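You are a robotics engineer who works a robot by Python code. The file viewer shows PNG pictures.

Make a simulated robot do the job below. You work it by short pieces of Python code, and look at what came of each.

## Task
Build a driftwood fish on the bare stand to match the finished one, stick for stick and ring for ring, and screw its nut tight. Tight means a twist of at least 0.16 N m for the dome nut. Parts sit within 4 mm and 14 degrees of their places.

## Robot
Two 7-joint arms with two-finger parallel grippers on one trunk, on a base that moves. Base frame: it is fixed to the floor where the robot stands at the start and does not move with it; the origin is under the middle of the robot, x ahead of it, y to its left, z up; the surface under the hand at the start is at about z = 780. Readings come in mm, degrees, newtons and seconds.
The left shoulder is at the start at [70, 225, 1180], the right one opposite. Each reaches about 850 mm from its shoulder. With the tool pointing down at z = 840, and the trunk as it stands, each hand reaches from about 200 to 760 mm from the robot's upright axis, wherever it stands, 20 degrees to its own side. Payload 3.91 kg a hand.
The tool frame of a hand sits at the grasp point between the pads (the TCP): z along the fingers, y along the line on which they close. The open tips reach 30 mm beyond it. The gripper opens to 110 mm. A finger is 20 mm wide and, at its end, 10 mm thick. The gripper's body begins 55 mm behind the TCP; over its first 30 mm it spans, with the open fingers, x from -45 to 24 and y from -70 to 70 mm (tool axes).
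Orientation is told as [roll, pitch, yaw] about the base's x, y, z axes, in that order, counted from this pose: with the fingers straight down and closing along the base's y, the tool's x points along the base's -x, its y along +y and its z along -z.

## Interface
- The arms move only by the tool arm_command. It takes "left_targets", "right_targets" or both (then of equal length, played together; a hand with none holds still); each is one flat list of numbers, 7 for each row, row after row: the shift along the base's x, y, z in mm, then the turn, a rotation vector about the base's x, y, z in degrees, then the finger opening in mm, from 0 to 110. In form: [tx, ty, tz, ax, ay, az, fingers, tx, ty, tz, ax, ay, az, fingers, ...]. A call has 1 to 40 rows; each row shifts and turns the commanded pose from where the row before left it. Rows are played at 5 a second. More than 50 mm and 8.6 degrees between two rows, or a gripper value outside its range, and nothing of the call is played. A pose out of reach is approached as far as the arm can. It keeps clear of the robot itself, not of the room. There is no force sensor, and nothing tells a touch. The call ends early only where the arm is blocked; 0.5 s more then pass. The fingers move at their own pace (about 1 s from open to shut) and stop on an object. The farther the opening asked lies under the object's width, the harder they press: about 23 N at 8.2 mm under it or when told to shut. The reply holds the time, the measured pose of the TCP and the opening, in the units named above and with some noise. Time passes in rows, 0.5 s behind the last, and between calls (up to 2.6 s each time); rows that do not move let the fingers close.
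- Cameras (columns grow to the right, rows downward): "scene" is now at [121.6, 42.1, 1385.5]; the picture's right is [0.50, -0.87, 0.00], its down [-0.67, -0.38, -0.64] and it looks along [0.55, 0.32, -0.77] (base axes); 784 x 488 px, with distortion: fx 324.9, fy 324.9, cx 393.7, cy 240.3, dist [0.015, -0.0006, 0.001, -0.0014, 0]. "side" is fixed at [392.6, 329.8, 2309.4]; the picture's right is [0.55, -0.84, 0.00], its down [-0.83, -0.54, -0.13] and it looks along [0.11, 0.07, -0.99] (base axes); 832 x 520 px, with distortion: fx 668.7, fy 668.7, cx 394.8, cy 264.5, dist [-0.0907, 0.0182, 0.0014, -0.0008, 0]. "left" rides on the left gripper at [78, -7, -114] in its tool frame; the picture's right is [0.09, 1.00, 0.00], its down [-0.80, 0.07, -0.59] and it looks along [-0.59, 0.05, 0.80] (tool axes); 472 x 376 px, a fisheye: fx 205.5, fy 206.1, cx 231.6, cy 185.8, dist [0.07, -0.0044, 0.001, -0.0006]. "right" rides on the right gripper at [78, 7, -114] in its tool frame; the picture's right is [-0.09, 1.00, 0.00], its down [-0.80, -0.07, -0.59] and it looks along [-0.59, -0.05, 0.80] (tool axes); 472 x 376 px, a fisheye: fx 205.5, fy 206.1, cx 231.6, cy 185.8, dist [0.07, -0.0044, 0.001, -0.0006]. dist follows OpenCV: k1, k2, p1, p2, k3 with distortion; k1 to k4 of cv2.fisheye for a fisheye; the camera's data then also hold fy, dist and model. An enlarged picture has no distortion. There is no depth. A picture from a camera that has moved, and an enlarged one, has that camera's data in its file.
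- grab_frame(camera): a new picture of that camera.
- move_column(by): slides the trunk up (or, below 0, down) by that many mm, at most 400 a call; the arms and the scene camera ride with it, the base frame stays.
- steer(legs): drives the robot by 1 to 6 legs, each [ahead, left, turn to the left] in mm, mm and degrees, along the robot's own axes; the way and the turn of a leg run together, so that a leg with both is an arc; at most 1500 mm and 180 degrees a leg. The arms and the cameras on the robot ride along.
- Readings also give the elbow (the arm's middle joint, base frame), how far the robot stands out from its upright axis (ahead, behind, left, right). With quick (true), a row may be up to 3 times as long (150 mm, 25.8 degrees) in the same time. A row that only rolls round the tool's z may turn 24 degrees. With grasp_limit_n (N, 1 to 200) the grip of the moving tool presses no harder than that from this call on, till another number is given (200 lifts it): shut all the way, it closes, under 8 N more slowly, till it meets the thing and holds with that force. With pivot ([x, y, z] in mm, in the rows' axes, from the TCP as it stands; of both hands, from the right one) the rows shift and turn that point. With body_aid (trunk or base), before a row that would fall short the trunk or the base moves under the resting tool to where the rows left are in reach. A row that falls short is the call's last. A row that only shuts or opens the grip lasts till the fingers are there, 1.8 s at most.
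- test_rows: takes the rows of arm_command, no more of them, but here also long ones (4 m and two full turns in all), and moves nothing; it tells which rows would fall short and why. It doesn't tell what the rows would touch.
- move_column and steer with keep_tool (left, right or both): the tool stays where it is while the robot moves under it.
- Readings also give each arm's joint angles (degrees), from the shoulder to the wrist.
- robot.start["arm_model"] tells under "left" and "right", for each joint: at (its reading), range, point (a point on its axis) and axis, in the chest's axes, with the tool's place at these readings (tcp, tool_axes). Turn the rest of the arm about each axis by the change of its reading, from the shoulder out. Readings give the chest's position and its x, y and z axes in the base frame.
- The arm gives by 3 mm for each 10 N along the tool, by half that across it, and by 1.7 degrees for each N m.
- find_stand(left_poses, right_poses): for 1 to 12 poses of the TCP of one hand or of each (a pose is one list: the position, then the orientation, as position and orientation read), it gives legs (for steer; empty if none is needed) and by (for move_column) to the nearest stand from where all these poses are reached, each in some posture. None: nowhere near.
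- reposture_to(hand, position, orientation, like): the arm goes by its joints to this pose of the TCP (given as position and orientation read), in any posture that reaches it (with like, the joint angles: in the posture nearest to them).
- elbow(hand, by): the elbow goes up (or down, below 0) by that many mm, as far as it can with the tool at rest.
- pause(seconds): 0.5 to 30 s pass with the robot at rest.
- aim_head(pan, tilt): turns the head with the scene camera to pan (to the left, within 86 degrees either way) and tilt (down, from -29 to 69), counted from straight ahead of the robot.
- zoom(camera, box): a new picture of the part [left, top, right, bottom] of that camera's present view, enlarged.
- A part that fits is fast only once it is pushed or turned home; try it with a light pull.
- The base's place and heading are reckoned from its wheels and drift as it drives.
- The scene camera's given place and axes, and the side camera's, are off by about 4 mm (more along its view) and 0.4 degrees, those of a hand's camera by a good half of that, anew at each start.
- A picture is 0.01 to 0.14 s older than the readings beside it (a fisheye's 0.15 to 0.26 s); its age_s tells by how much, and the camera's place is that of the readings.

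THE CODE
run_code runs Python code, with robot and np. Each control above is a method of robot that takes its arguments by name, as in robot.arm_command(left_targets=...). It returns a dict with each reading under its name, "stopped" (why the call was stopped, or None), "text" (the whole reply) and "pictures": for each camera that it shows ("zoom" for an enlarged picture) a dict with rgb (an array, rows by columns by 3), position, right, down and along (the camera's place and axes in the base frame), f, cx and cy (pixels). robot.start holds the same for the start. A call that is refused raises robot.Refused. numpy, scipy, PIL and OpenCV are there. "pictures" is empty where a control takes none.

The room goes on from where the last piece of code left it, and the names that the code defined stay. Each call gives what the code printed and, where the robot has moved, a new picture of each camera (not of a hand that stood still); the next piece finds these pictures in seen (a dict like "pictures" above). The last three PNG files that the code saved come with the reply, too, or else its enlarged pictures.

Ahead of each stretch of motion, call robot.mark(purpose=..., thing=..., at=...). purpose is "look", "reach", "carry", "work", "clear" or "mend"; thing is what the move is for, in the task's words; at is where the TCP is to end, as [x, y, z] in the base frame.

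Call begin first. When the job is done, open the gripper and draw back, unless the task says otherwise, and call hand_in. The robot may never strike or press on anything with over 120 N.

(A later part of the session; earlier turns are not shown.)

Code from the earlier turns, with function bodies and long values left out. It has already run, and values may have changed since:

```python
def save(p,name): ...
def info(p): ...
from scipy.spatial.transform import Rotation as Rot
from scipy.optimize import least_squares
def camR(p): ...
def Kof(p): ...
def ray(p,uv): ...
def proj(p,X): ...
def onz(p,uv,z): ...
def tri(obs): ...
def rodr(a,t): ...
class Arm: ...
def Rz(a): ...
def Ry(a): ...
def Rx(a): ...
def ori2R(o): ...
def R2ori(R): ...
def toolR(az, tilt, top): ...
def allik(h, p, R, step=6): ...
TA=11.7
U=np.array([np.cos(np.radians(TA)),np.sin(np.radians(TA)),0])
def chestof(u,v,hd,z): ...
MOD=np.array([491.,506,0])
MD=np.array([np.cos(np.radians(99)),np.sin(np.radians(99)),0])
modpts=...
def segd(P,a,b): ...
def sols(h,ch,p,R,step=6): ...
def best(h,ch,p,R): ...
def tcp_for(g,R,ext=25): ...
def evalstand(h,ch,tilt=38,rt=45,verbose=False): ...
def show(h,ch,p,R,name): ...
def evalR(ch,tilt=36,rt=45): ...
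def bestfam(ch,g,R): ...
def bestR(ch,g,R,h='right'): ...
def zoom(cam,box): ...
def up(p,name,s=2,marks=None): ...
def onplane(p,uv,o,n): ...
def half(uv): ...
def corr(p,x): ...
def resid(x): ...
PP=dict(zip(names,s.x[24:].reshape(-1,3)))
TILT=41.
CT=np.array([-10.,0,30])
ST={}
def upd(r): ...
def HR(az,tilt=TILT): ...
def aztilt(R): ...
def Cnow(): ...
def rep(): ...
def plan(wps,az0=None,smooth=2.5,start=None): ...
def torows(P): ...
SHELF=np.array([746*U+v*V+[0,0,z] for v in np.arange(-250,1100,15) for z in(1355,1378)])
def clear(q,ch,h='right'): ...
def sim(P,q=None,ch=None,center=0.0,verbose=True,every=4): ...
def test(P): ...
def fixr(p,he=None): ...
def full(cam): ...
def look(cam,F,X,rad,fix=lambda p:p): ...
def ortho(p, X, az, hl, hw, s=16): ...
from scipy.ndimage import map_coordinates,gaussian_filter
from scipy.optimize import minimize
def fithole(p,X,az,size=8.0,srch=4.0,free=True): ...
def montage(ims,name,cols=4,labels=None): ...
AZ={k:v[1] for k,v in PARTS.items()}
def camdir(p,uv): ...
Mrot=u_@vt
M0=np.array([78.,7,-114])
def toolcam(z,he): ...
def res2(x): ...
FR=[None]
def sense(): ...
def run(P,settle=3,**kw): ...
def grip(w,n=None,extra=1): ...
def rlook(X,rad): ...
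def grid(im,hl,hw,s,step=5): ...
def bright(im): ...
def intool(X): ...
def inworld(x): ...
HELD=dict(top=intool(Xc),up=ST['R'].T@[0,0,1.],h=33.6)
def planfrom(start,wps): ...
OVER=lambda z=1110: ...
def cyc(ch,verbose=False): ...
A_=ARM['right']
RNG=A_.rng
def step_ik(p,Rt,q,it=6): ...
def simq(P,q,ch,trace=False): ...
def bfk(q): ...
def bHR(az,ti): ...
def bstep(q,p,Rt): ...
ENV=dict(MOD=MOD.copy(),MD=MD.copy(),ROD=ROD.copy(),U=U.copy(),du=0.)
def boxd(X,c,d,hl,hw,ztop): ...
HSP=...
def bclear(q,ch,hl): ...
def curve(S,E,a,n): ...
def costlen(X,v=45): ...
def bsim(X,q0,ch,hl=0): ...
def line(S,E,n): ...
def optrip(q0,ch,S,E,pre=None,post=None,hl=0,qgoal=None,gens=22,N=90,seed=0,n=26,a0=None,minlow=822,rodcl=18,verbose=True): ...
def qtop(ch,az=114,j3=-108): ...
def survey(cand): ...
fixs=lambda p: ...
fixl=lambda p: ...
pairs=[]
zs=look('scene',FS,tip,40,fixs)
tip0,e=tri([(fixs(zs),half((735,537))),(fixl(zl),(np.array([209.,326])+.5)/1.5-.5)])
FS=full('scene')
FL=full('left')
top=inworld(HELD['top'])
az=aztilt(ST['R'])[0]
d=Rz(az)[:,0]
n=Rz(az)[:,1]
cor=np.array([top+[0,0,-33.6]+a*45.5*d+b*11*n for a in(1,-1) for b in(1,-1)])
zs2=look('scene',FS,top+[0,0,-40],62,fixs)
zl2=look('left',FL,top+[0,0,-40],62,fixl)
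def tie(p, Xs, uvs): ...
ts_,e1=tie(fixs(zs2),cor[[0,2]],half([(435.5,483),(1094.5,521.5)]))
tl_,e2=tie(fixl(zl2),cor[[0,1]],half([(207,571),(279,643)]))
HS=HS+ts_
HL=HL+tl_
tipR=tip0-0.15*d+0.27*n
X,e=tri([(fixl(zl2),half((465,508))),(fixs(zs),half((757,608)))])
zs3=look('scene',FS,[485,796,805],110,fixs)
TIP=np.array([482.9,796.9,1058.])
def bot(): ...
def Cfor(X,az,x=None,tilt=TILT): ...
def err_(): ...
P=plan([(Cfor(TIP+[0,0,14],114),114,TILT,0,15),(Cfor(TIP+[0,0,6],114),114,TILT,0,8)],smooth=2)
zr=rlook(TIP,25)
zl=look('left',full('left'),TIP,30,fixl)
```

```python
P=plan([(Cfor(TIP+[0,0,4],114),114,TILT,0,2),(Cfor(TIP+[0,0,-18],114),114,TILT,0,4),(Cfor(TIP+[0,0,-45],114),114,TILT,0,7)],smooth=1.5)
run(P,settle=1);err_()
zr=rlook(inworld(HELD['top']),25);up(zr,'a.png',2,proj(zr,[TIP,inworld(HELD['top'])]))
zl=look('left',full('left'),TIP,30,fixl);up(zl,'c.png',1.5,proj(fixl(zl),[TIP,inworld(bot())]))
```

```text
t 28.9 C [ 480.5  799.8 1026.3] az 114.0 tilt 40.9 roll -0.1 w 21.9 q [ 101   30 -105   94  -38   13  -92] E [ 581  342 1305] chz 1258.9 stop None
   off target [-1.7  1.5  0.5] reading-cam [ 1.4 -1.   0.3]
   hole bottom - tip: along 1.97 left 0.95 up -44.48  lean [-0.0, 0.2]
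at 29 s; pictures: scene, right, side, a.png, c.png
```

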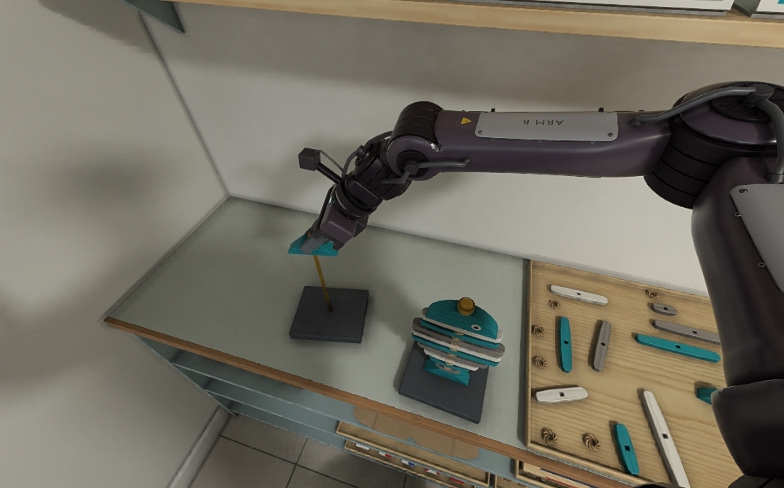

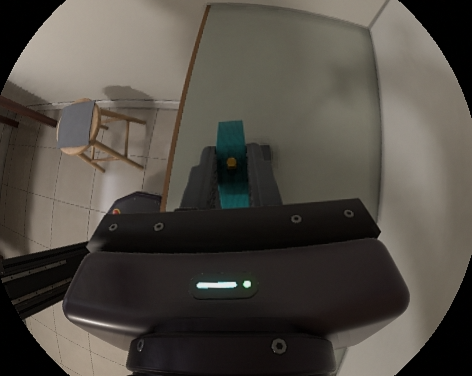

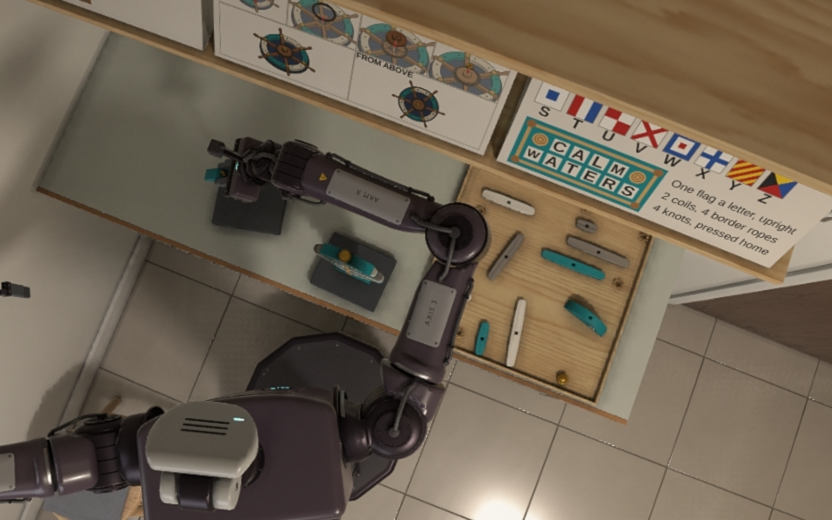

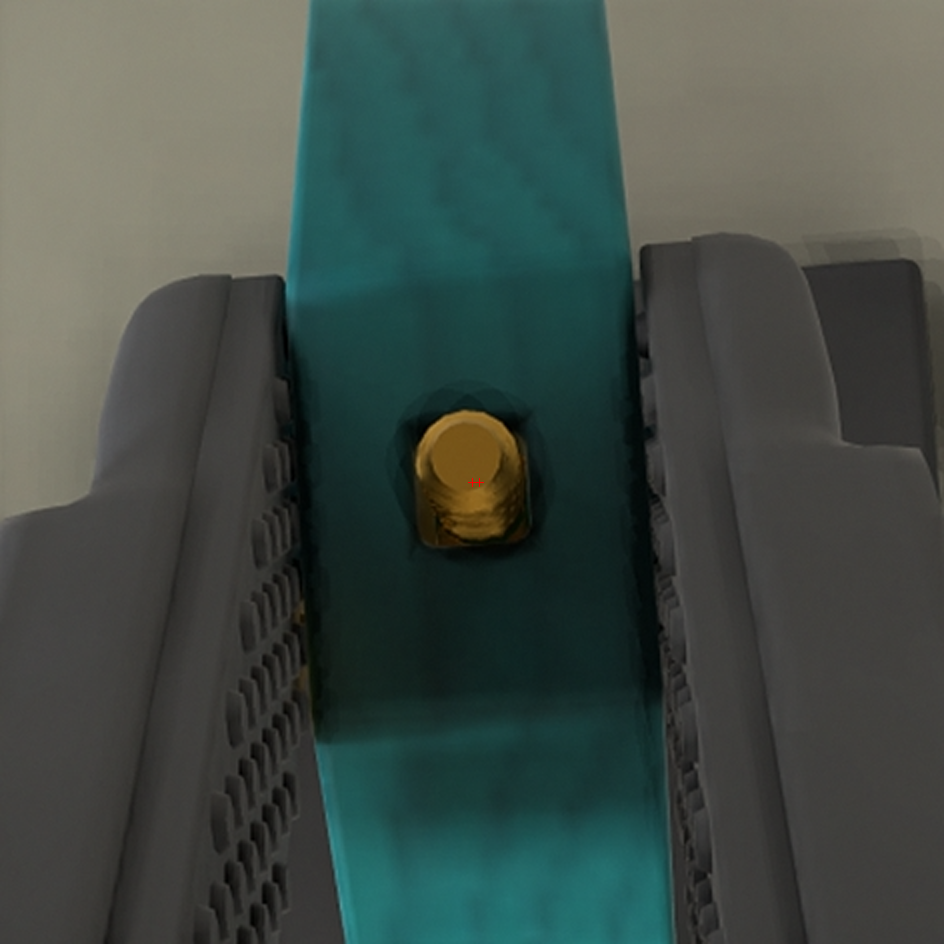

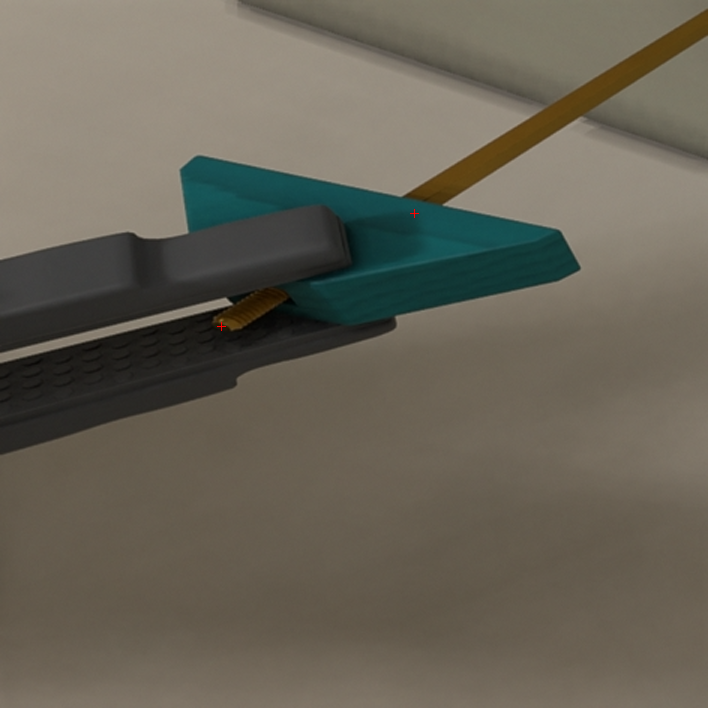

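```python
np.set_printoptions(precision=2)
def tipfit(z,X,srch=3.0):
    # centre of the flat top of the rod
    s=16;h=srch+4;im=ortho(z,X,114,h,h,s).astype(float);L=np.log(im.sum(-1)+30)
    gy=gaussian_filter(L,1.5,order=(1,0));gx=gaussian_filter(L,1.5,order=(0,1));t=np.linspace(0,2*np.pi,48,endpoint=False)
    def sc(x):
        px=(x[0]+x[2]*np.cos(t)+h)*s-.5;py=(x[1]+x[2]*np.sin(t)+h)*s-.5
        g=map_coordinates(gx,[py,px],order=1)*np.cos(t)+map_coordinates(gy,[py,px],order=1)*np.sin(t);return -np.sqrt(np.maximum(g,0)+1e-5).mean()
    gs=np.arange(-srch,srch+.01,.2);x=min(([a,b,1.88] for a in gs for b in gs),key=sc);x=minimize(sc,x,method='Nelder-Mead',options=dict(initial_simplex=np.array(x)+np.r_[[np.zeros(3)],np.eye(3)*.1])).x
    return np.array(X)-x[1]*Rz(114)[:,0]-x[0]*Rz(114)[:,1],x[2]
for i in range(4):
    if i:r=upd(robot.pause(seconds=0.5))
    pr=np.array(ST['right_position']);sense();zr=rlook(TIP,25);X,rr=tipfit(zr,TIP)
    c,Rc=ST['ch'];fk=Rc@A_.fk(ST['q'])[0]+c
    print(ST['t'],'read',pr,ST['right_orientation'],'cam',ST['p'],R2ori(ST['R']),'fk',fk,'tip seen',X-TIP,round(rr,2),'true',ST['p']-(X-TIP))
np.set_printoptions(precision=1)
```

```text
28.9 read [ 486.9  787.7 1055.8] [0.0, 40.9, -66.0] cam [ 485.45  788.74 1055.48] [ -0.1   40.91 -66.11] fk [ 485.22  784.5  1057.74] tip seen [ 2.45 -0.02  0.  ] 1.92 true [ 483.    788.76 1055.48]
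29.4 read [ 486.9  787.7 1055.8] [0.0, 40.9, -66.0] cam [ 485.45  788.67 1055.47] [ -0.12  40.88 -66.12] fk [ 485.45  784.16 1057.28] tip seen [2.37 0.6  0.  ] 1.9 true [ 483.08  788.07 1055.47]
29.9 read [ 486.8  787.7 1055.8] [0.0, 40.9, -66.0] cam [ 485.37  788.66 1055.47] [ -0.11  40.88 -66.11] fk [ 485.43  784.16 1057.23] tip seen [ 2.25 -2.08  0.  ] 1.79 true [ 483.12  790.74 1055.47]
30.4 read [ 486.8  787.7 1055.9] [0.0, 40.9, -66.0] cam [ 485.38  788.68 1055.57] [ -0.1   40.88 -66.1 ] fk [ 485.43  784.18 1057.23] tip seen [2.34 0.51 0.  ] 1.9 true [ 483.04  788.16 1055.57]
at 30 s; pictures: scene, side, 129_zoom.png, 132_zoom.png, 135_zoom.png
```

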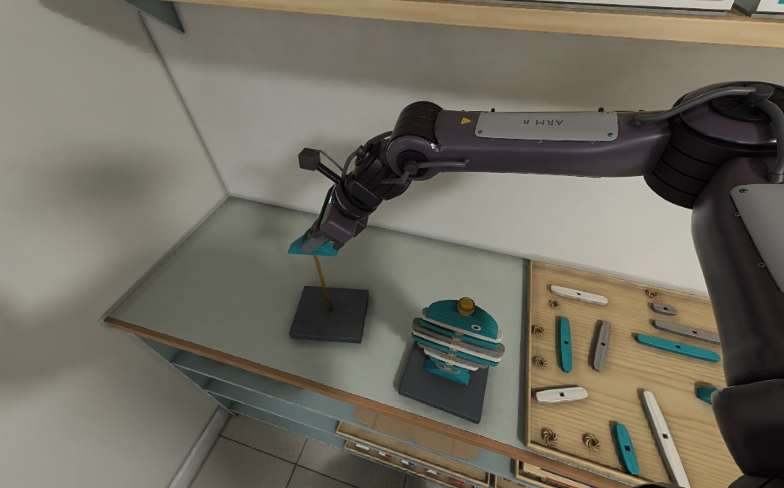

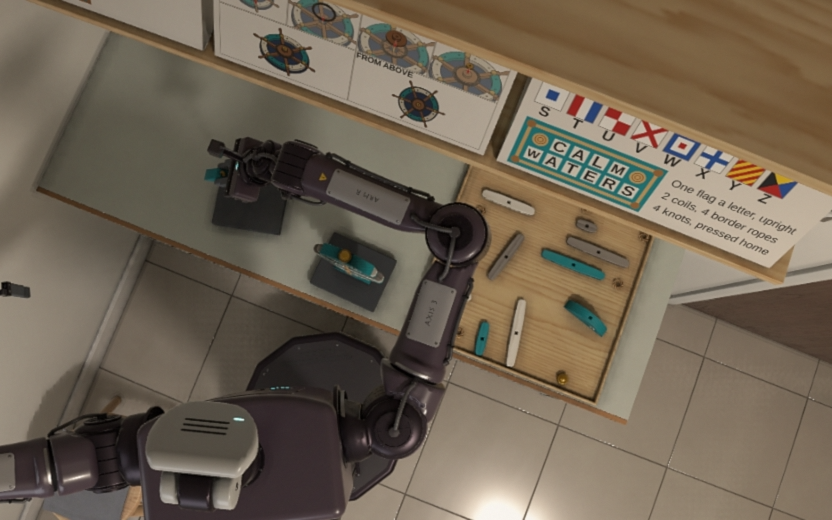

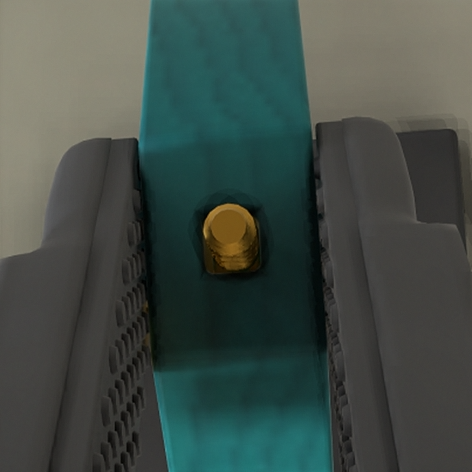

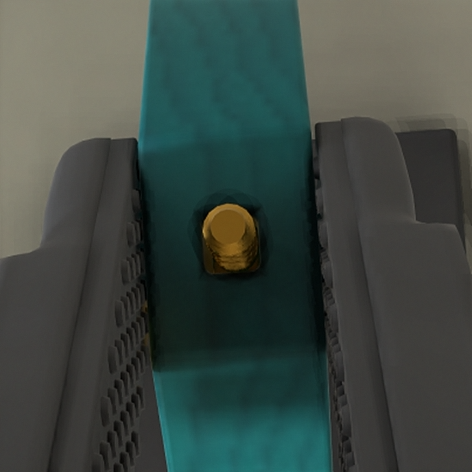

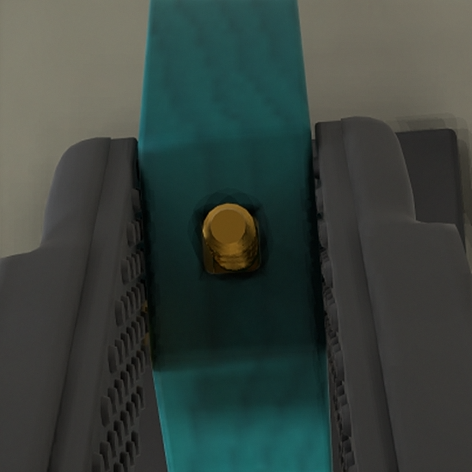

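```python
np.set_printoptions(precision=2)
d=Rz(114)[:,0];n=Rz(114)[:,1]
zl6=fixl(zl);print(info(zl)['position'],info(zl2)['position'])
def seenL(z,uv,C):
    X=np.array(C)+cor[1]-np.array([476.4,759.5,1088.1]);Y=onplane(z,uv,X,n);return np.array([(Y-X)@d,(Y-X)[2]])
u5=(np.array([407,399.])+.5)/1.5-.5;u6=(np.array([580,268.])+.5)/1.5-.5
print('4',seenL(fixl(zl2),half((277,642)),[476.4,759.5,1088.1]))
print('5 cam',seenL(zl6,u5,[482.9,797.8,1076.9]),'cmd',seenL(zl6,u5,[482.1,798.3,1076.8]))
print('6 cam',seenL(zl6,u6,[480.5,799.8,1026.3]),'cmd',seenL(zl6,u6,[481.4,798.8,1025.7]))
np.set_printoptions(precision=1)
P=plan([(Cnow()+[0,0,-210],114,TILT,0,20)]);sim(P);test(P)
```

```text
[  -3.9  951.5 1233.6] [  -4.   951.7 1233.4]
4 [-0.77 -0.5 ]
5 cam [-1.04 -1.56] cmd [-1.43 -1.23]
6 cam [-3.86 -0.25] cmd [-2.89  0.12]
  0 [ 480  800 1026] [ 101   29 -105   93  -38   13  -92] E [ 581  346 1303] model 136 shelf 64 margin 41 err 0.0
  4 [480 800 971] [  95   28 -108   91  -33   10  -95] E [ 582  354 1276] model 105 shelf 75 margin 38 err 0.0
  8 [480 800 891] [  87   25 -112   85  -26    8 -101] E [ 577  367 1235] model 61 shelf 105 margin 35 err 0.0
  12 [480 800 821] [  79   21 -115   76  -20    8 -105] E [ 565  382 1196] model 21 shelf 141 margin 32 err 0.0
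  13 [480 800 816] [  79   21 -115   76  -20    8 -105] E [ 564  383 1193] model 19 shelf 143 margin 31 err 0.0
  rows 13 min model 19 shelf 64 margin 31 maxerr 0.0
  test: every row is in reach
at 30 s; pictures: scene, side
```

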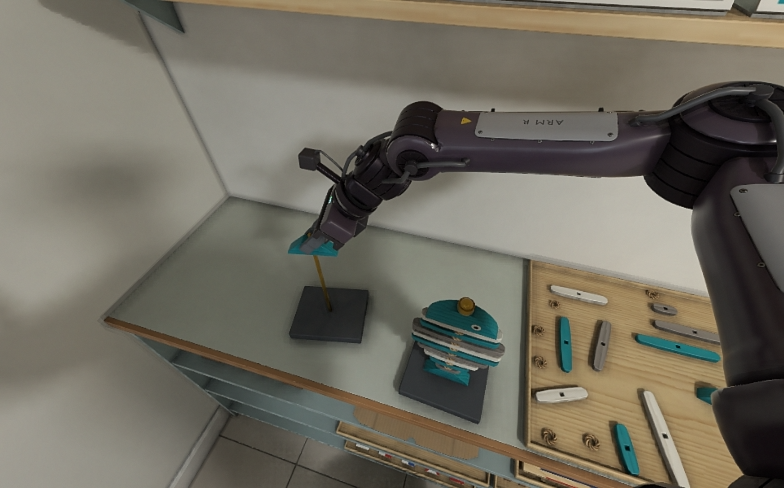

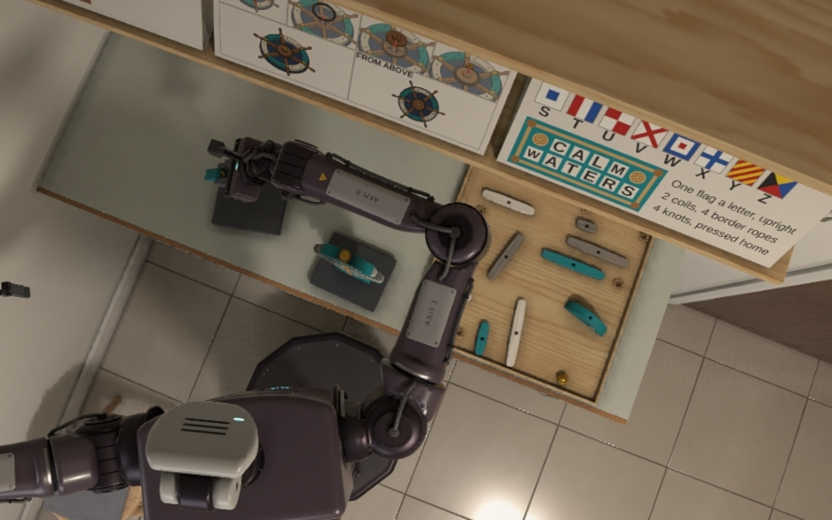

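```python
EST=dict(p=np.array([486.5,787.9,1055.5]),R=ST['R'].copy())
def sense(K=0.0):
    F=full('right');pr=np.array(ST['right_position'],float)-[0,0,0.4];Rr=ori2R(ST['right_orientation'])
    R=camR(F).T@Mrot;pc=F['position']-R@M0;m=(pr+pc)/2
    Rm=Rot.from_matrix([R,Rr]).mean().as_matrix();ST['res']=m-EST['p'];ST['dif']=pr-pc
    EST['p']=EST['p']+K*ST['res'];EST['R']=Rm
    ST['p']=EST['p'].copy();ST['R']=Rm;FR[0]=F;return F
def posed(z):
    q=dict(z);q['position']=ST['p']+ST['R']@M0;q['right'],q['down'],q['along']=Mrot@ST['R'].T;return fixr(q)
def rlook(X,rad):return posed(look('right',FR[0],X,rad,posed))
def run(P,settle=2,K=None,**kw):
    rows=torows(P)
    for i in range(settle):rows+=[0,0,0,0,0,0,rows[-1]]
    n=len(rows)//7;k=-(-n//40);per=-(-n//k)*7;bad=False
    for i in range(0,len(rows),per):
        r=upd(robot.arm_command(right_targets=rows[i:i+per],**kw))
        if r['stopped'] or 'short' in r['text']:print(r['text']);bad=True;break
    ST['wc']=rows[-1];EST['p']=EST['p']+(P[-1][0]-P[0][0]);L=np.linalg.norm(P[-1][0]-P[0][0])
    sense(1.0 if bad else (K if K is not None else (0.7 if L>300 else 0.4 if L>100 else 0.2)));rep()
    print('   residual',ST['res'],'reading-cam',ST['dif'])
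    if bad:raise RuntimeError('stopped')
    return r
def grip(w,n=None,extra=1):
    kw={} if n is None else dict(grasp_limit_n=n)
    r=upd(robot.arm_command(right_targets=[0,0,0,0,0,0,w]*(1+extra),**kw));ST['wc']=w;sense(0.1);rep();print('   residual',ST['res']);return r
sense()
# drift of the drive
src=np.array([PP[k][:2] for k,_,_,_ in pairs]+[[496.5,797.5]]*3);dst=np.array([fithole(fixs(z),Xc,AZ[k],7.2,3,free=False)[0][:2] for k,_,Xc,z in pairs]+[TIP[:2]]*3)
o=least_squares(lambda x:((src@Rz(x[2])[:2,:2].T+x[:2])-dst).ravel(),[0,0,0]);DR=o.x;print(DR,o.fun.round(1))
tf=lambda X:Rz(DR[2])@np.array(X,float)+np.r_[DR[:2],0]
PP['nut']=np.array([543.,-23,805]);PO={k:tf(v) for k,v in PP.items()};AZ2={k:v+DR[2] for k,v in dict(AZ,grayS=-77.2,tealS=20.8,whiteS=-56,tealL=-79.5,grayL=-80,head=-95.8).items()}
modpts=np.array([tf(p_) for p_ in modpts]);SHELF=np.array([tf(p_) for p_ in SHELF])
ENV.update(MOD=tf(MOD),MD=Rz(DR[2])@MD,ROD=np.r_[TIP[:2],0],U=Rz(DR[2])@U,du=np.r_[DR[:2],0]@U);print(ENV)
P=plan([(Cnow()+[0,0,-150],114,TILT,0,18)]);sim(P,verbose=False)
run(P,settle=0);err_()
zr=rlook(inworld(HELD['top']),45);up(zr,'a.png',1.5,proj(zr,[TIP,inworld(HELD['top'])]))
zl=look('left',full('left'),TIP+[0,0,-80],110,fixl);up(zl,'c.png',2,proj(fixl(zl),[TIP]))
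```

```text
[-4.8 -4.4  0.7] [ 1.  -0.2  0.2  0.4  0.4  0.  -0.7 -0.  -0.9 -0.3 -0.1 -1.2  1.1 -1.3  1.1 -2.1  0.8 -1.8 -0.9  2.2 -0.9  2.2 -0.9  2.2]
{'MOD': array([480. , 507.6,   0. ]), 'MD': array([-0.2,  1. ,  0. ]), 'ROD': array([482.9, 796.9,   0. ]), 'U': array([1. , 0.2, 0. ]), 'du': np.float64(-5.554039746206727)}
  rows 11 min model 58 shelf 56 margin 34 maxerr 0.0
t 32.9 C [481.8 798.9 876.3] az 113.9 tilt 41.0 roll 0.1 w 21.9 q [  85   25 -113   84  -25    7 -102] E [ 576  364 1229] chz 1258.3 stop None
   residual [ 0.5 -0.   0.2] reading-cam [ 0.  -0.2  0.1]
   hole bottom - tip: along 0.66 left 0.03 up -194.40  lean [-0.2, 0.1]
at 33 s; pictures: scene, right, side, a.png, c.png
```

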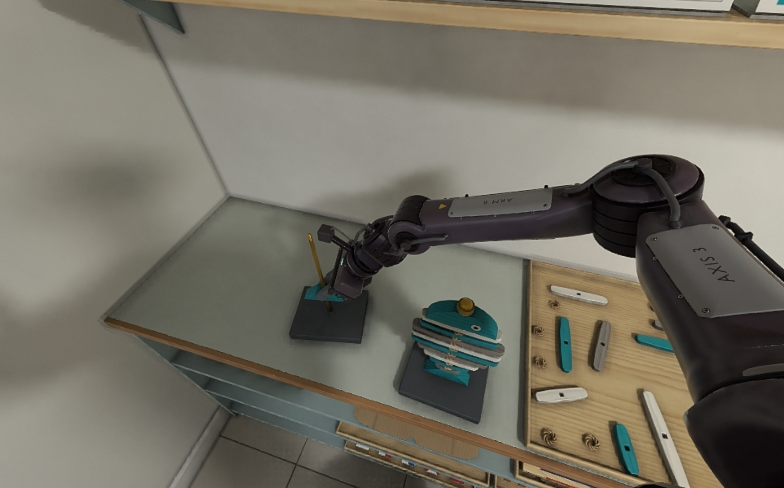

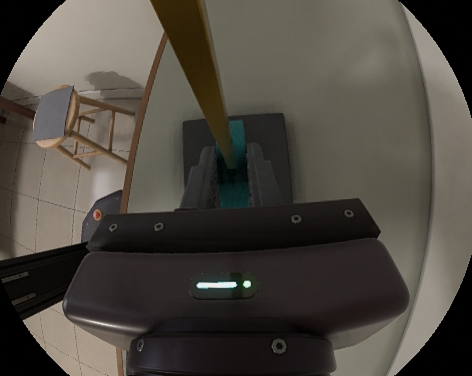

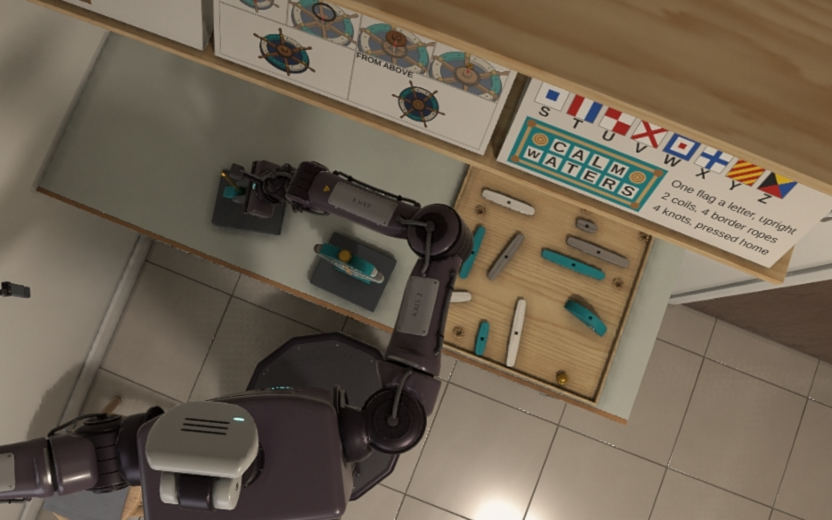

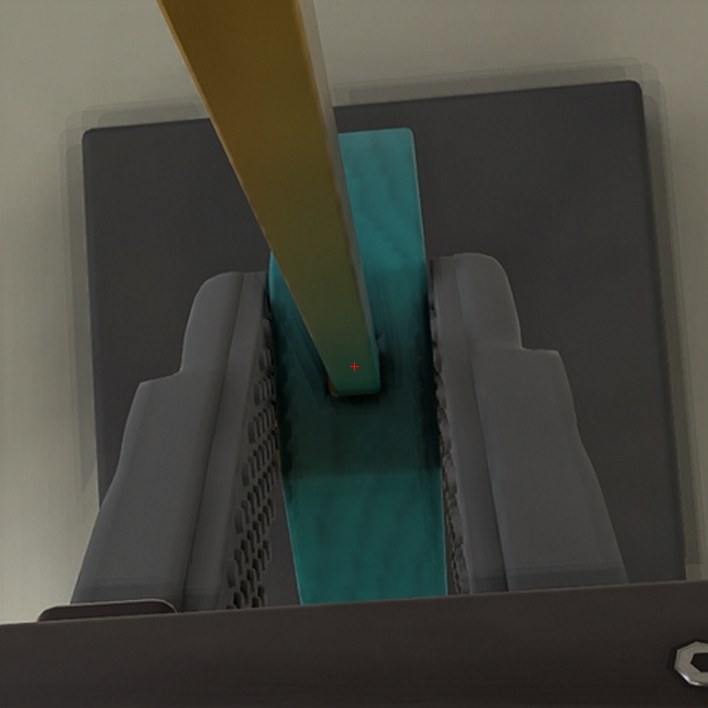

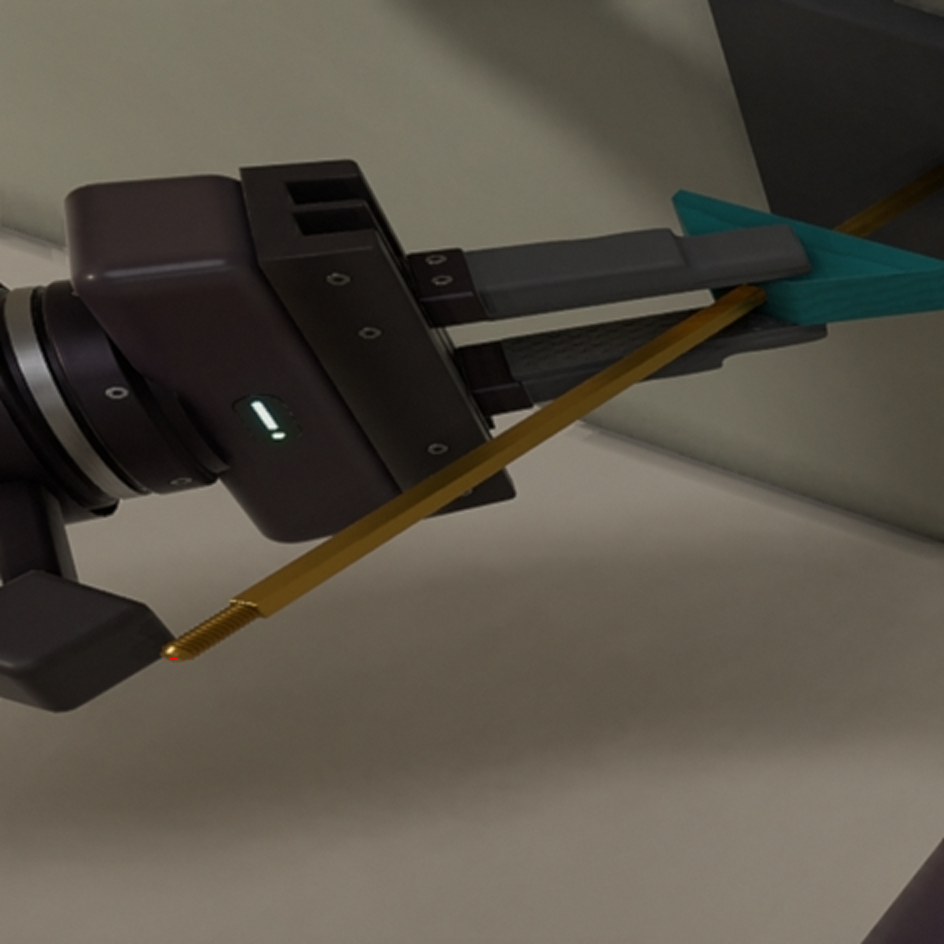

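```python
P=plan([(Cnow()+[0,0,-50]-0.3*d,114,TILT,0,18),(Cnow()+[0,0,-61.2]-0.4*d,114,TILT,0,6)],smooth=2)
run(P,settle=0);err_()
robot.mark(purpose='clear',thing='tail of the fish',at=list(ST['p']))
grip(38,extra=0)
zr=rlook(inworld(HELD['top']),45);up(zr,'a.png',1.5,proj(zr,[inworld(HELD['top'])]))
zs=look('scene',full('scene'),[490,700,880],170,fixs);up(zs,'b.png',1.5)
```

```text
t 34.6 C [481.8 798.8 815.3] az 114.0 tilt 41.5 roll 0.1 w 21.9 q [  78   22 -115   77  -19    8 -106] E [ 567  379 1191] chz 1258.2 stop None
   residual [-0.6  0.   0.5] reading-cam [ 0.4 -2.  -0.8]
   hole bottom - tip: along 0.66 left 0.12 up -255.42  lean [0.1, -0.3]
t 35.4 C [481.6 798.8 815.3] az 114.0 tilt 41.3 roll -0.1 w 37.7 q [  78   22 -115   77  -20    8 -106] E [ 564  378 1194] chz 1259.4 stop None
   residual [-1.5  0.8 -0.2]
at 35 s; pictures: scene, right, side, a.png, b.png
```

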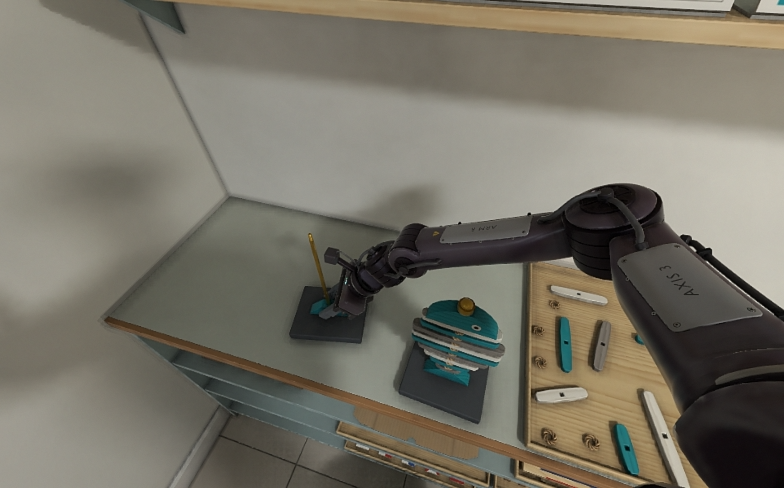

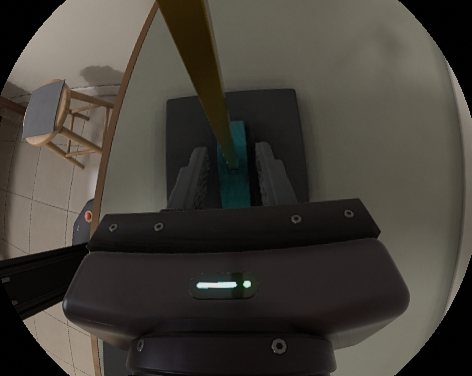

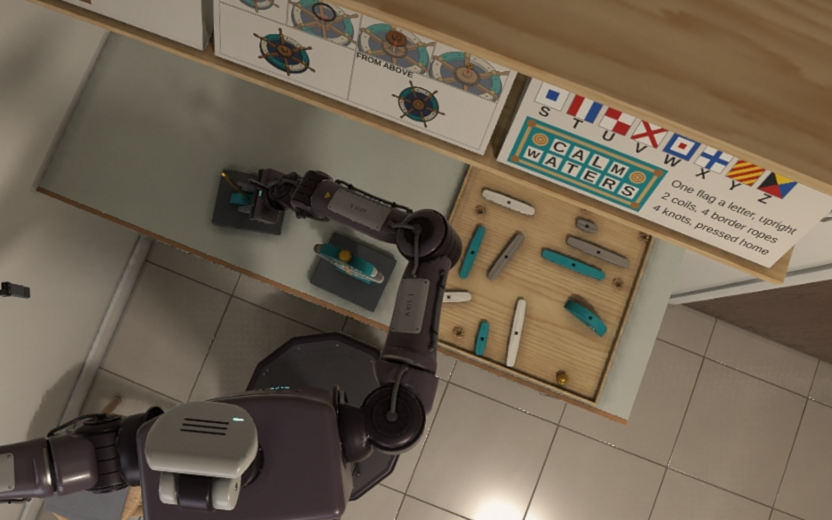

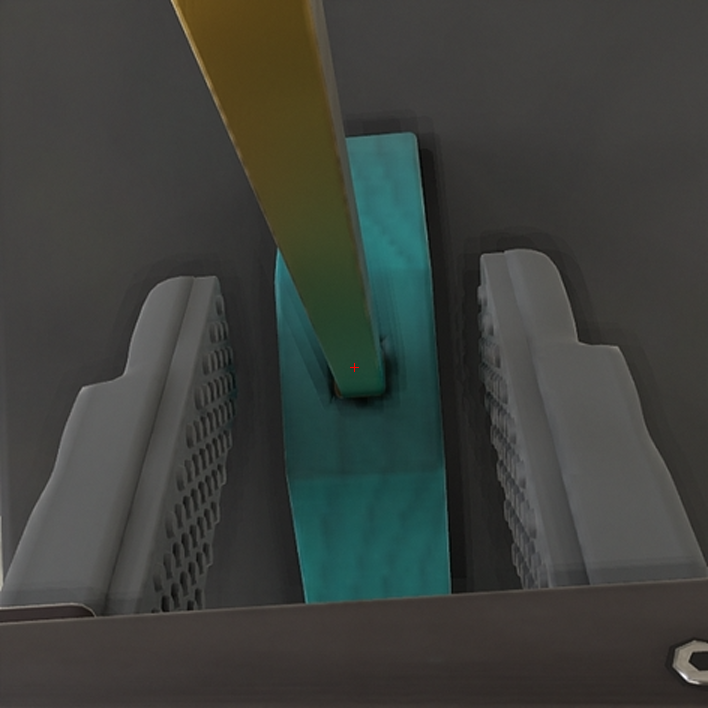

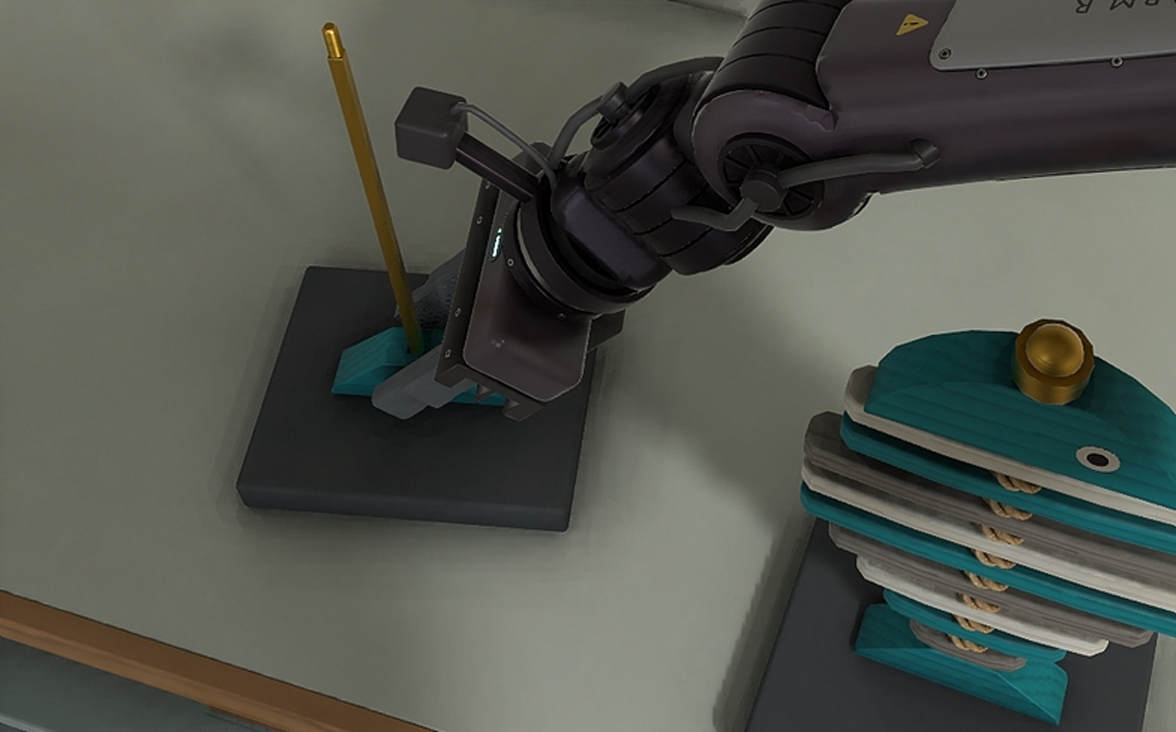

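```python
def bclear(q,ch,hl):
    c,Rc=ch;p,R,pts,_=bfk(q);loc=np.stack([pts[:,3],(pts[:,3]+pts[:,4])/2,pts[:,4],pts[:,5],p],1)
    p=p@Rc.T+c;R=Rc@R;W=pts@Rc.T+c
    arm=[W[:,1]+(W[:,3]-W[:,1])*f for f in(.4,.7,1)]+[W[:,3]+(W[:,4]-W[:,3])*f for f in(.2,.4,.6,.8,1)]+[W[:,5]];ra=[55,55,60,46,42,40,42,48,48]
    hs=HSP if not hl else np.r_[HSP,[[-6+f*hl*np.cos(np.radians(TILT)),0,25+f*hl*np.sin(np.radians(TILT)),15] for f in(-.9,-.45,0,.45,.9)]]
    X=np.concatenate([np.stack(arm,1),p[:,None]+hs[:,:3]@R.transpose(0,2,1)],1);rad=np.r_[ra,hs[:,3]]
    m=np.min([boxd(X,ENV['MOD'],ENV['MD'],a,b,z) for a,b,z in[(80,12,972),(67,12,1012),(45,12,1040),(14,14,1066)]],0)-rad
    u=X@ENV['U']-ENV['du'];sh=np.hypot(np.maximum(746-u,0),np.maximum(1355-X[...,2],0))-rad
    wall=968-u-rad;sh=np.minimum(sh,np.where(X[...,2]<1000,wall+25,wall))
    rd=boxd(X,ENV['ROD'],ENV['MD'],3,3,1059)-rad
    if ENV.get('stack'):rd=np.minimum(rd,boxd(X,ENV['ROD'],Rz(114)[:,0],ENV['stack'][1],12,ENV['stack'][0])-rad)
    low=(X[...,2]-rad)
    own=np.hypot(loc[...,0]-40,loc[...,1]).min(1)
    return m.min(1),sh.min(1),rd.min(1),low.min(1),own
def Xnow(az0):
    a,t=aztilt(ST['R']);a+=360*round((az0-a)/360);return np.r_[Cnow(),a,t]
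def trip(o,w,v=46,vpre=30,wpre=None,extra=()):
    Xc=curve(o['S'],o['E'],o['a'],13);wp=[]
    w0=ST['wc'] if wpre is None else wpre
    if o['pre'] is not None:wp.append((o['S'][:3],o['S'][3],o['S'][4],w0,vpre))
    for i,x in enumerate(Xc[1:]):wp.append((x[:3],x[3],x[4],w0+(w-w0)*min(1,max(0,(i-2)/6)),v))
    return plan(wp+list(extra),az0=o['S'][3],smooth=2.2)
def check(P,hl=0,trace=False):
    X=np.array([np.r_[p+R@CT,aztilt(R)] for p,R,w in P]);X[:,3]=np.degrees(np.unwrap(np.radians(X[:,3])))
    Xd=np.array([np.interp(np.arange(0,len(X)-.99,.5),np.arange(len(X)),X[:,j]) for j in range(5)]).T
    Q,err,(m,sh,rd,low,own)=bsim(Xd[None],ST['q'],ST['ch'],hl);mg=np.minimum(Q-RNG[:,0],RNG[:,1]-Q).min(2)
    if trace:
        for i in range(0,len(Xd),4):print('    ',Xd[i].round().astype(int),Q[0,i].round().astype(int),'model %d shelf %d rod %d'%(m[0,i],sh[0,i],rd[0,i]))
    print('  rows %d margin %d model %d shelf %d rod %d err %.3f end q'%(len(P)-1,mg.min(),m.min(),sh.min(),rd.min(),err.max()),Q[0,-1].round().astype(int))
    rows=np.array(torows(P)).reshape(-1,7);assert np.linalg.norm(rows[:,:3],axis=1).max()<50 and np.linalg.norm(rows[:,3:6],axis=1).max()<8.6
    return Q[0,-1]
g=PO['grayS'];az=AZ2['grayS'];print(g,az)
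for dz in(0,-60):
    ch=(ST['ch'][0]+[0,0,dz],ST['ch'][1])
    S=np.r_[Cnow()[:2]-32*d[:2],910,114,TILT]
    for sd_ in(0,1):o=optrip(ST['q'],ch,S,[*g[:2],845,az,TILT],pre=Xnow(114),post=[*g[:2],786,az,TILT],minlow=836,gens=30,seed=sd_)
    if dz==0:o0=o
P=trip(o0,40);check(P,trace=True)
```

```text
[863.3 118.2 797.7] -76.50071623722356
cost 46 rows 25 margin 13 model 54/33 shelf 25 rod 45 low 836 own 437 err 0.020 q [  69   44 -128   25  -65   -1   23]
cost 46 rows 25 margin 13 model 54/33 shelf 25 rod 39 low 836 own 437 err 0.021 q [  69   44 -127   25  -65   -2   23]
cost 57 rows 25 margin 6 model 54/32 shelf 25 rod 39 low 835 own 442 err 0.023 q [  84   53 -132   42  -70   -7   25]
cost 56 rows 25 margin 7 model 54/32 shelf 25 rod 42 low 835 own 442 err 0.021 q [  84   52 -133   42  -70   -6   26]
     [482 799 815 114  41] [  78   21 -115   76  -20    8 -106] model 33 shelf 134 rod 0
     [485 791 840 114  41] [  81   24 -114   80  -22    8 -105] model 42 shelf 118 rod 6
     [495 773 894 113  41] [  88   30 -112   89  -26    8 -102] model 63 shelf 88 rod 16
     [543 737 936 103  38] [  94   39 -111   97  -33    4  -94] model 53 shelf 70 rod 57
     [602 684 971  88  35] [  99   49 -110  102  -41   -1  -84] model 62 shelf 67 rod 128
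     [646 616 998  73  33] [ 104   59 -110  109  -49   -5  -74] model 70 shelf 64 rod 203
     [ 674  537 1009   58   32] [ 108   72 -110  116  -56  -10  -66] model 77 shelf 59 rod 265
     [ 695  455 1002   43   32] [ 109   85 -110  122  -61  -17  -60] model 94 shelf 73 rod 326
     [716 378 984  28  33] [ 109   95 -111  123  -62  -23  -56] model 125 shelf 92 rod 384
     [739 307 959  13  33] [ 107  102 -113  119  -61  -28  -51] model 163 shelf 110 rod 442
     [764 243 931  -3  32] [ 105  104 -116  113  -59  -32  -45] model 214 shelf 128 rod 502
     [790 186 902 -18  32] [ 104  101 -120  103  -56  -34  -36] model 251 shelf 131 rod 561
     [816 138 874 -33  33] [ 102   93 -125   90  -55  -31  -23] model 284 shelf 117 rod 593
     [840 103 851 -48  33] [  97   82 -129   75  -56  -25   -6] model 298 shelf 86 rod 581
     [859  91 838 -63  36] [  88   68 -129   58  -60  -16   10] model 275 shelf 51 rod 555
     [864 113 843 -75  40] [  82   56 -126   44  -70  -12   21] model 250 shelf 28 rod 529
  rows 31 margin 12 model 33 shelf 25 rod 0 err 0.005 end q [  81   54 -126   41  -71  -11   23]
at 35 s; pictures: none, as the robot has not moved
```

```python
FS=full('scene');U2=ENV['U'];V2=np.array([-U2[1],U2[0],0])
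zw=look('scene',FS,[800,330,790],150,fixs)
c0=np.array([800,330,780.]);c0=c0+(940-(c0@U2-ENV['du']))*U2
montage([grid(bright(ortho(fixs(zw),c0,TA+DR[2],70,110,4)),70,110,4,10)],'a.png')
X=onplane(fixs(zs),(np.array([[525,395],[470,360],[583,385],[589,320],[442,380]])+.5)/1.5-.5,inworld([0,70,0]),ST['R'][:,1]);print([(intool(x)).round().tolist() for x in X])
print([intool(x).round().tolist() for x in onplane(posed(FR[0]),[(63,310),(409,300),(88,243),(379,232)],inworld([24,0,0]),ST['R'][:,0])])
```

```text
[[-125.0, 70.0, 120.0], [-80.0, 70.0, 112.0], [-141.0, 70.0, 84.0], [-101.0, 70.0, 26.0], [-81.0, 70.0, 144.0]]
[[24.0, -50.0, -101.0], [24.0, 51.0, -101.0], [24.0, -54.0, -74.0], [24.0, 53.0, -76.0]]
at 35 s; pictures: a.png
```

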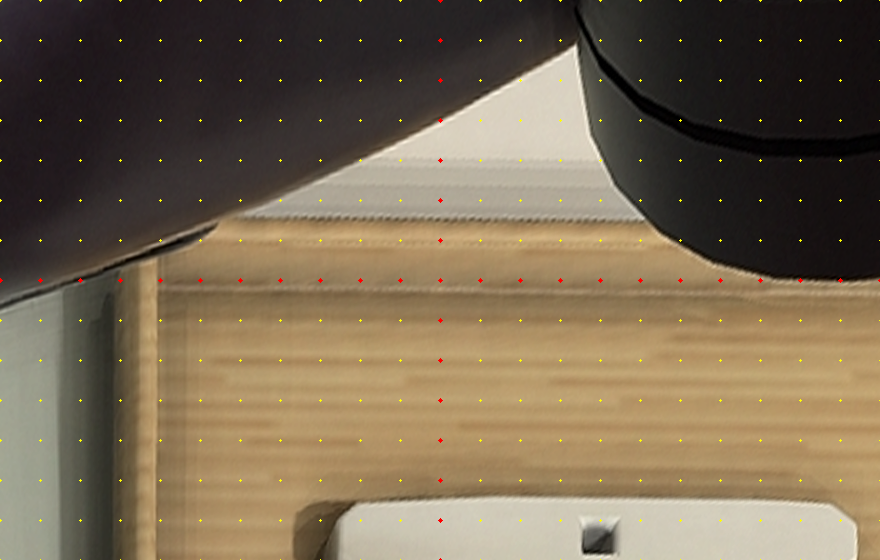

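```python
for X in onz(fixs(FS),[(230,197),(300,211),(480,250),(520,258)],780):print(X@U2-ENV['du'],X@V2)
c0=np.array([780,450,780.]);c0=c0+(940-(c0@U2-ENV['du']))*U2
zw=look('scene',FS,c0,90,fixs)
montage([grid(bright(ortho(fixs(zw),c0,TA+DR[2],50,70,6)),50,70,6,10)],'a.png')
```

```text
959.6836304532492 1174.0269113680154
961.0046764471789 921.5123449014625
953.0233008582076 360.524256914478
954.0195840586333 252.75300766092616
at 35 s; pictures: a.png
```

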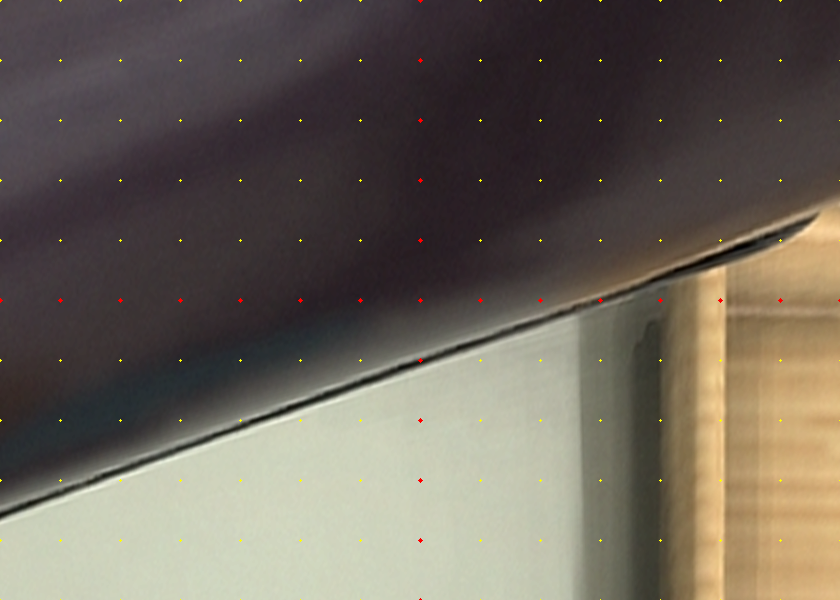

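```python
HSP=np.array([[0,0,-135,46],[0,-28,-92,32],[0,28,-92,32],[-32,0,-90,22],[0,-36,-62,24],[0,36,-62,24],[0,-25,-25,17],[0,25,-25,17],[0,-23,18,14],[0,23,18,14],[89,7,-127,24]],float)
WALL=953.
def bclear(q,ch,hl):
    c,Rc=ch;p,R,pts,_=bfk(q);loc=np.stack([pts[:,3],(pts[:,3]+pts[:,4])/2,pts[:,4],pts[:,5],p],1)
    p=p@Rc.T+c;R=Rc@R;W=pts@Rc.T+c
    arm=[W[:,1]+(W[:,3]-W[:,1])*f for f in(.4,.7,1)]+[W[:,3]+(W[:,4]-W[:,3])*f for f in(.2,.4,.6,.8,1)]+[W[:,5]];ra=[55,55,60,46,42,40,42,48,48]
    hs=HSP if not hl else np.r_[HSP,[[-6+f*hl*np.cos(np.radians(TILT)),0,25+f*hl*np.sin(np.radians(TILT)),15] for f in(-.9,-.45,0,.45,.9)]]
    X=np.concatenate([np.stack(arm,1),p[:,None]+hs[:,:3]@R.transpose(0,2,1)],1);rad=np.r_[ra,hs[:,3]]
    m=np.min([boxd(X,ENV['MOD'],ENV['MD'],a,b,z) for a,b,z in[(80,12,972),(67,12,1012),(45,12,1040),(14,14,1066)]],0)-rad
    u=X@ENV['U']-ENV['du'];sh=np.hypot(np.maximum(746-u,0),np.maximum(1355-X[...,2],0))-rad
    sh=np.minimum(sh,WALL-u-rad+15)
    rd=boxd(X,ENV['ROD'],ENV['MD'],3,3,1059)-rad
    if ENV.get('stack'):rd=np.minimum(rd,boxd(X,ENV['ROD'],Rz(114)[:,0],ENV['stack'][1],12,ENV['stack'][0])-rad)
    low=(X[...,2]-rad)
    own=np.hypot(loc[...,0]-40,loc[...,1]).min(1)
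    return m.min(1),sh.min(1),rd.min(1),low.min(1),own
o=optrip(ST['q'],ST['ch'],S,[*g[:2],845,az,TILT],pre=Xnow(114),post=[*g[:2],786,az,TILT],minlow=836,gens=30,a0=o0['a'])
P=trip(o,38);qe=check(P);t_=test(P)
if t_.startswith('every'):
    robot.mark(purpose='reach',thing='short grey stick',at=list(np.r_[g[:2],786]-HR(az)@CT))
    run(P,settle=2)
    zr=rlook(g,70);up(zr,'a.png',2,proj(zr,g))
```

```text
cost 41 rows 25 margin 13 model 55/33 shelf 34 rod 57 low 837 own 437 err 0.018 q [  69   44 -128   25  -64   -1   23]
  rows 31 margin 12 model 33 shelf 34 rod 0 err 0.004 end q [  82   53 -127   41  -71  -10   23]
  test: every row is in reach
t 42.6 C [863.5 117.8 844. ] az -76.2 tilt 41.0 roll 0.1 w 37.7 q [  78   56 -116   40  -72  -17   19] E [ 582  205 1215] chz 1263.3 stop None
   residual [ 0.2 -0.6 -1.4] reading-cam [-0.8 -0.3 -0.8]
at 43 s; pictures: scene, right, side, a.png
```

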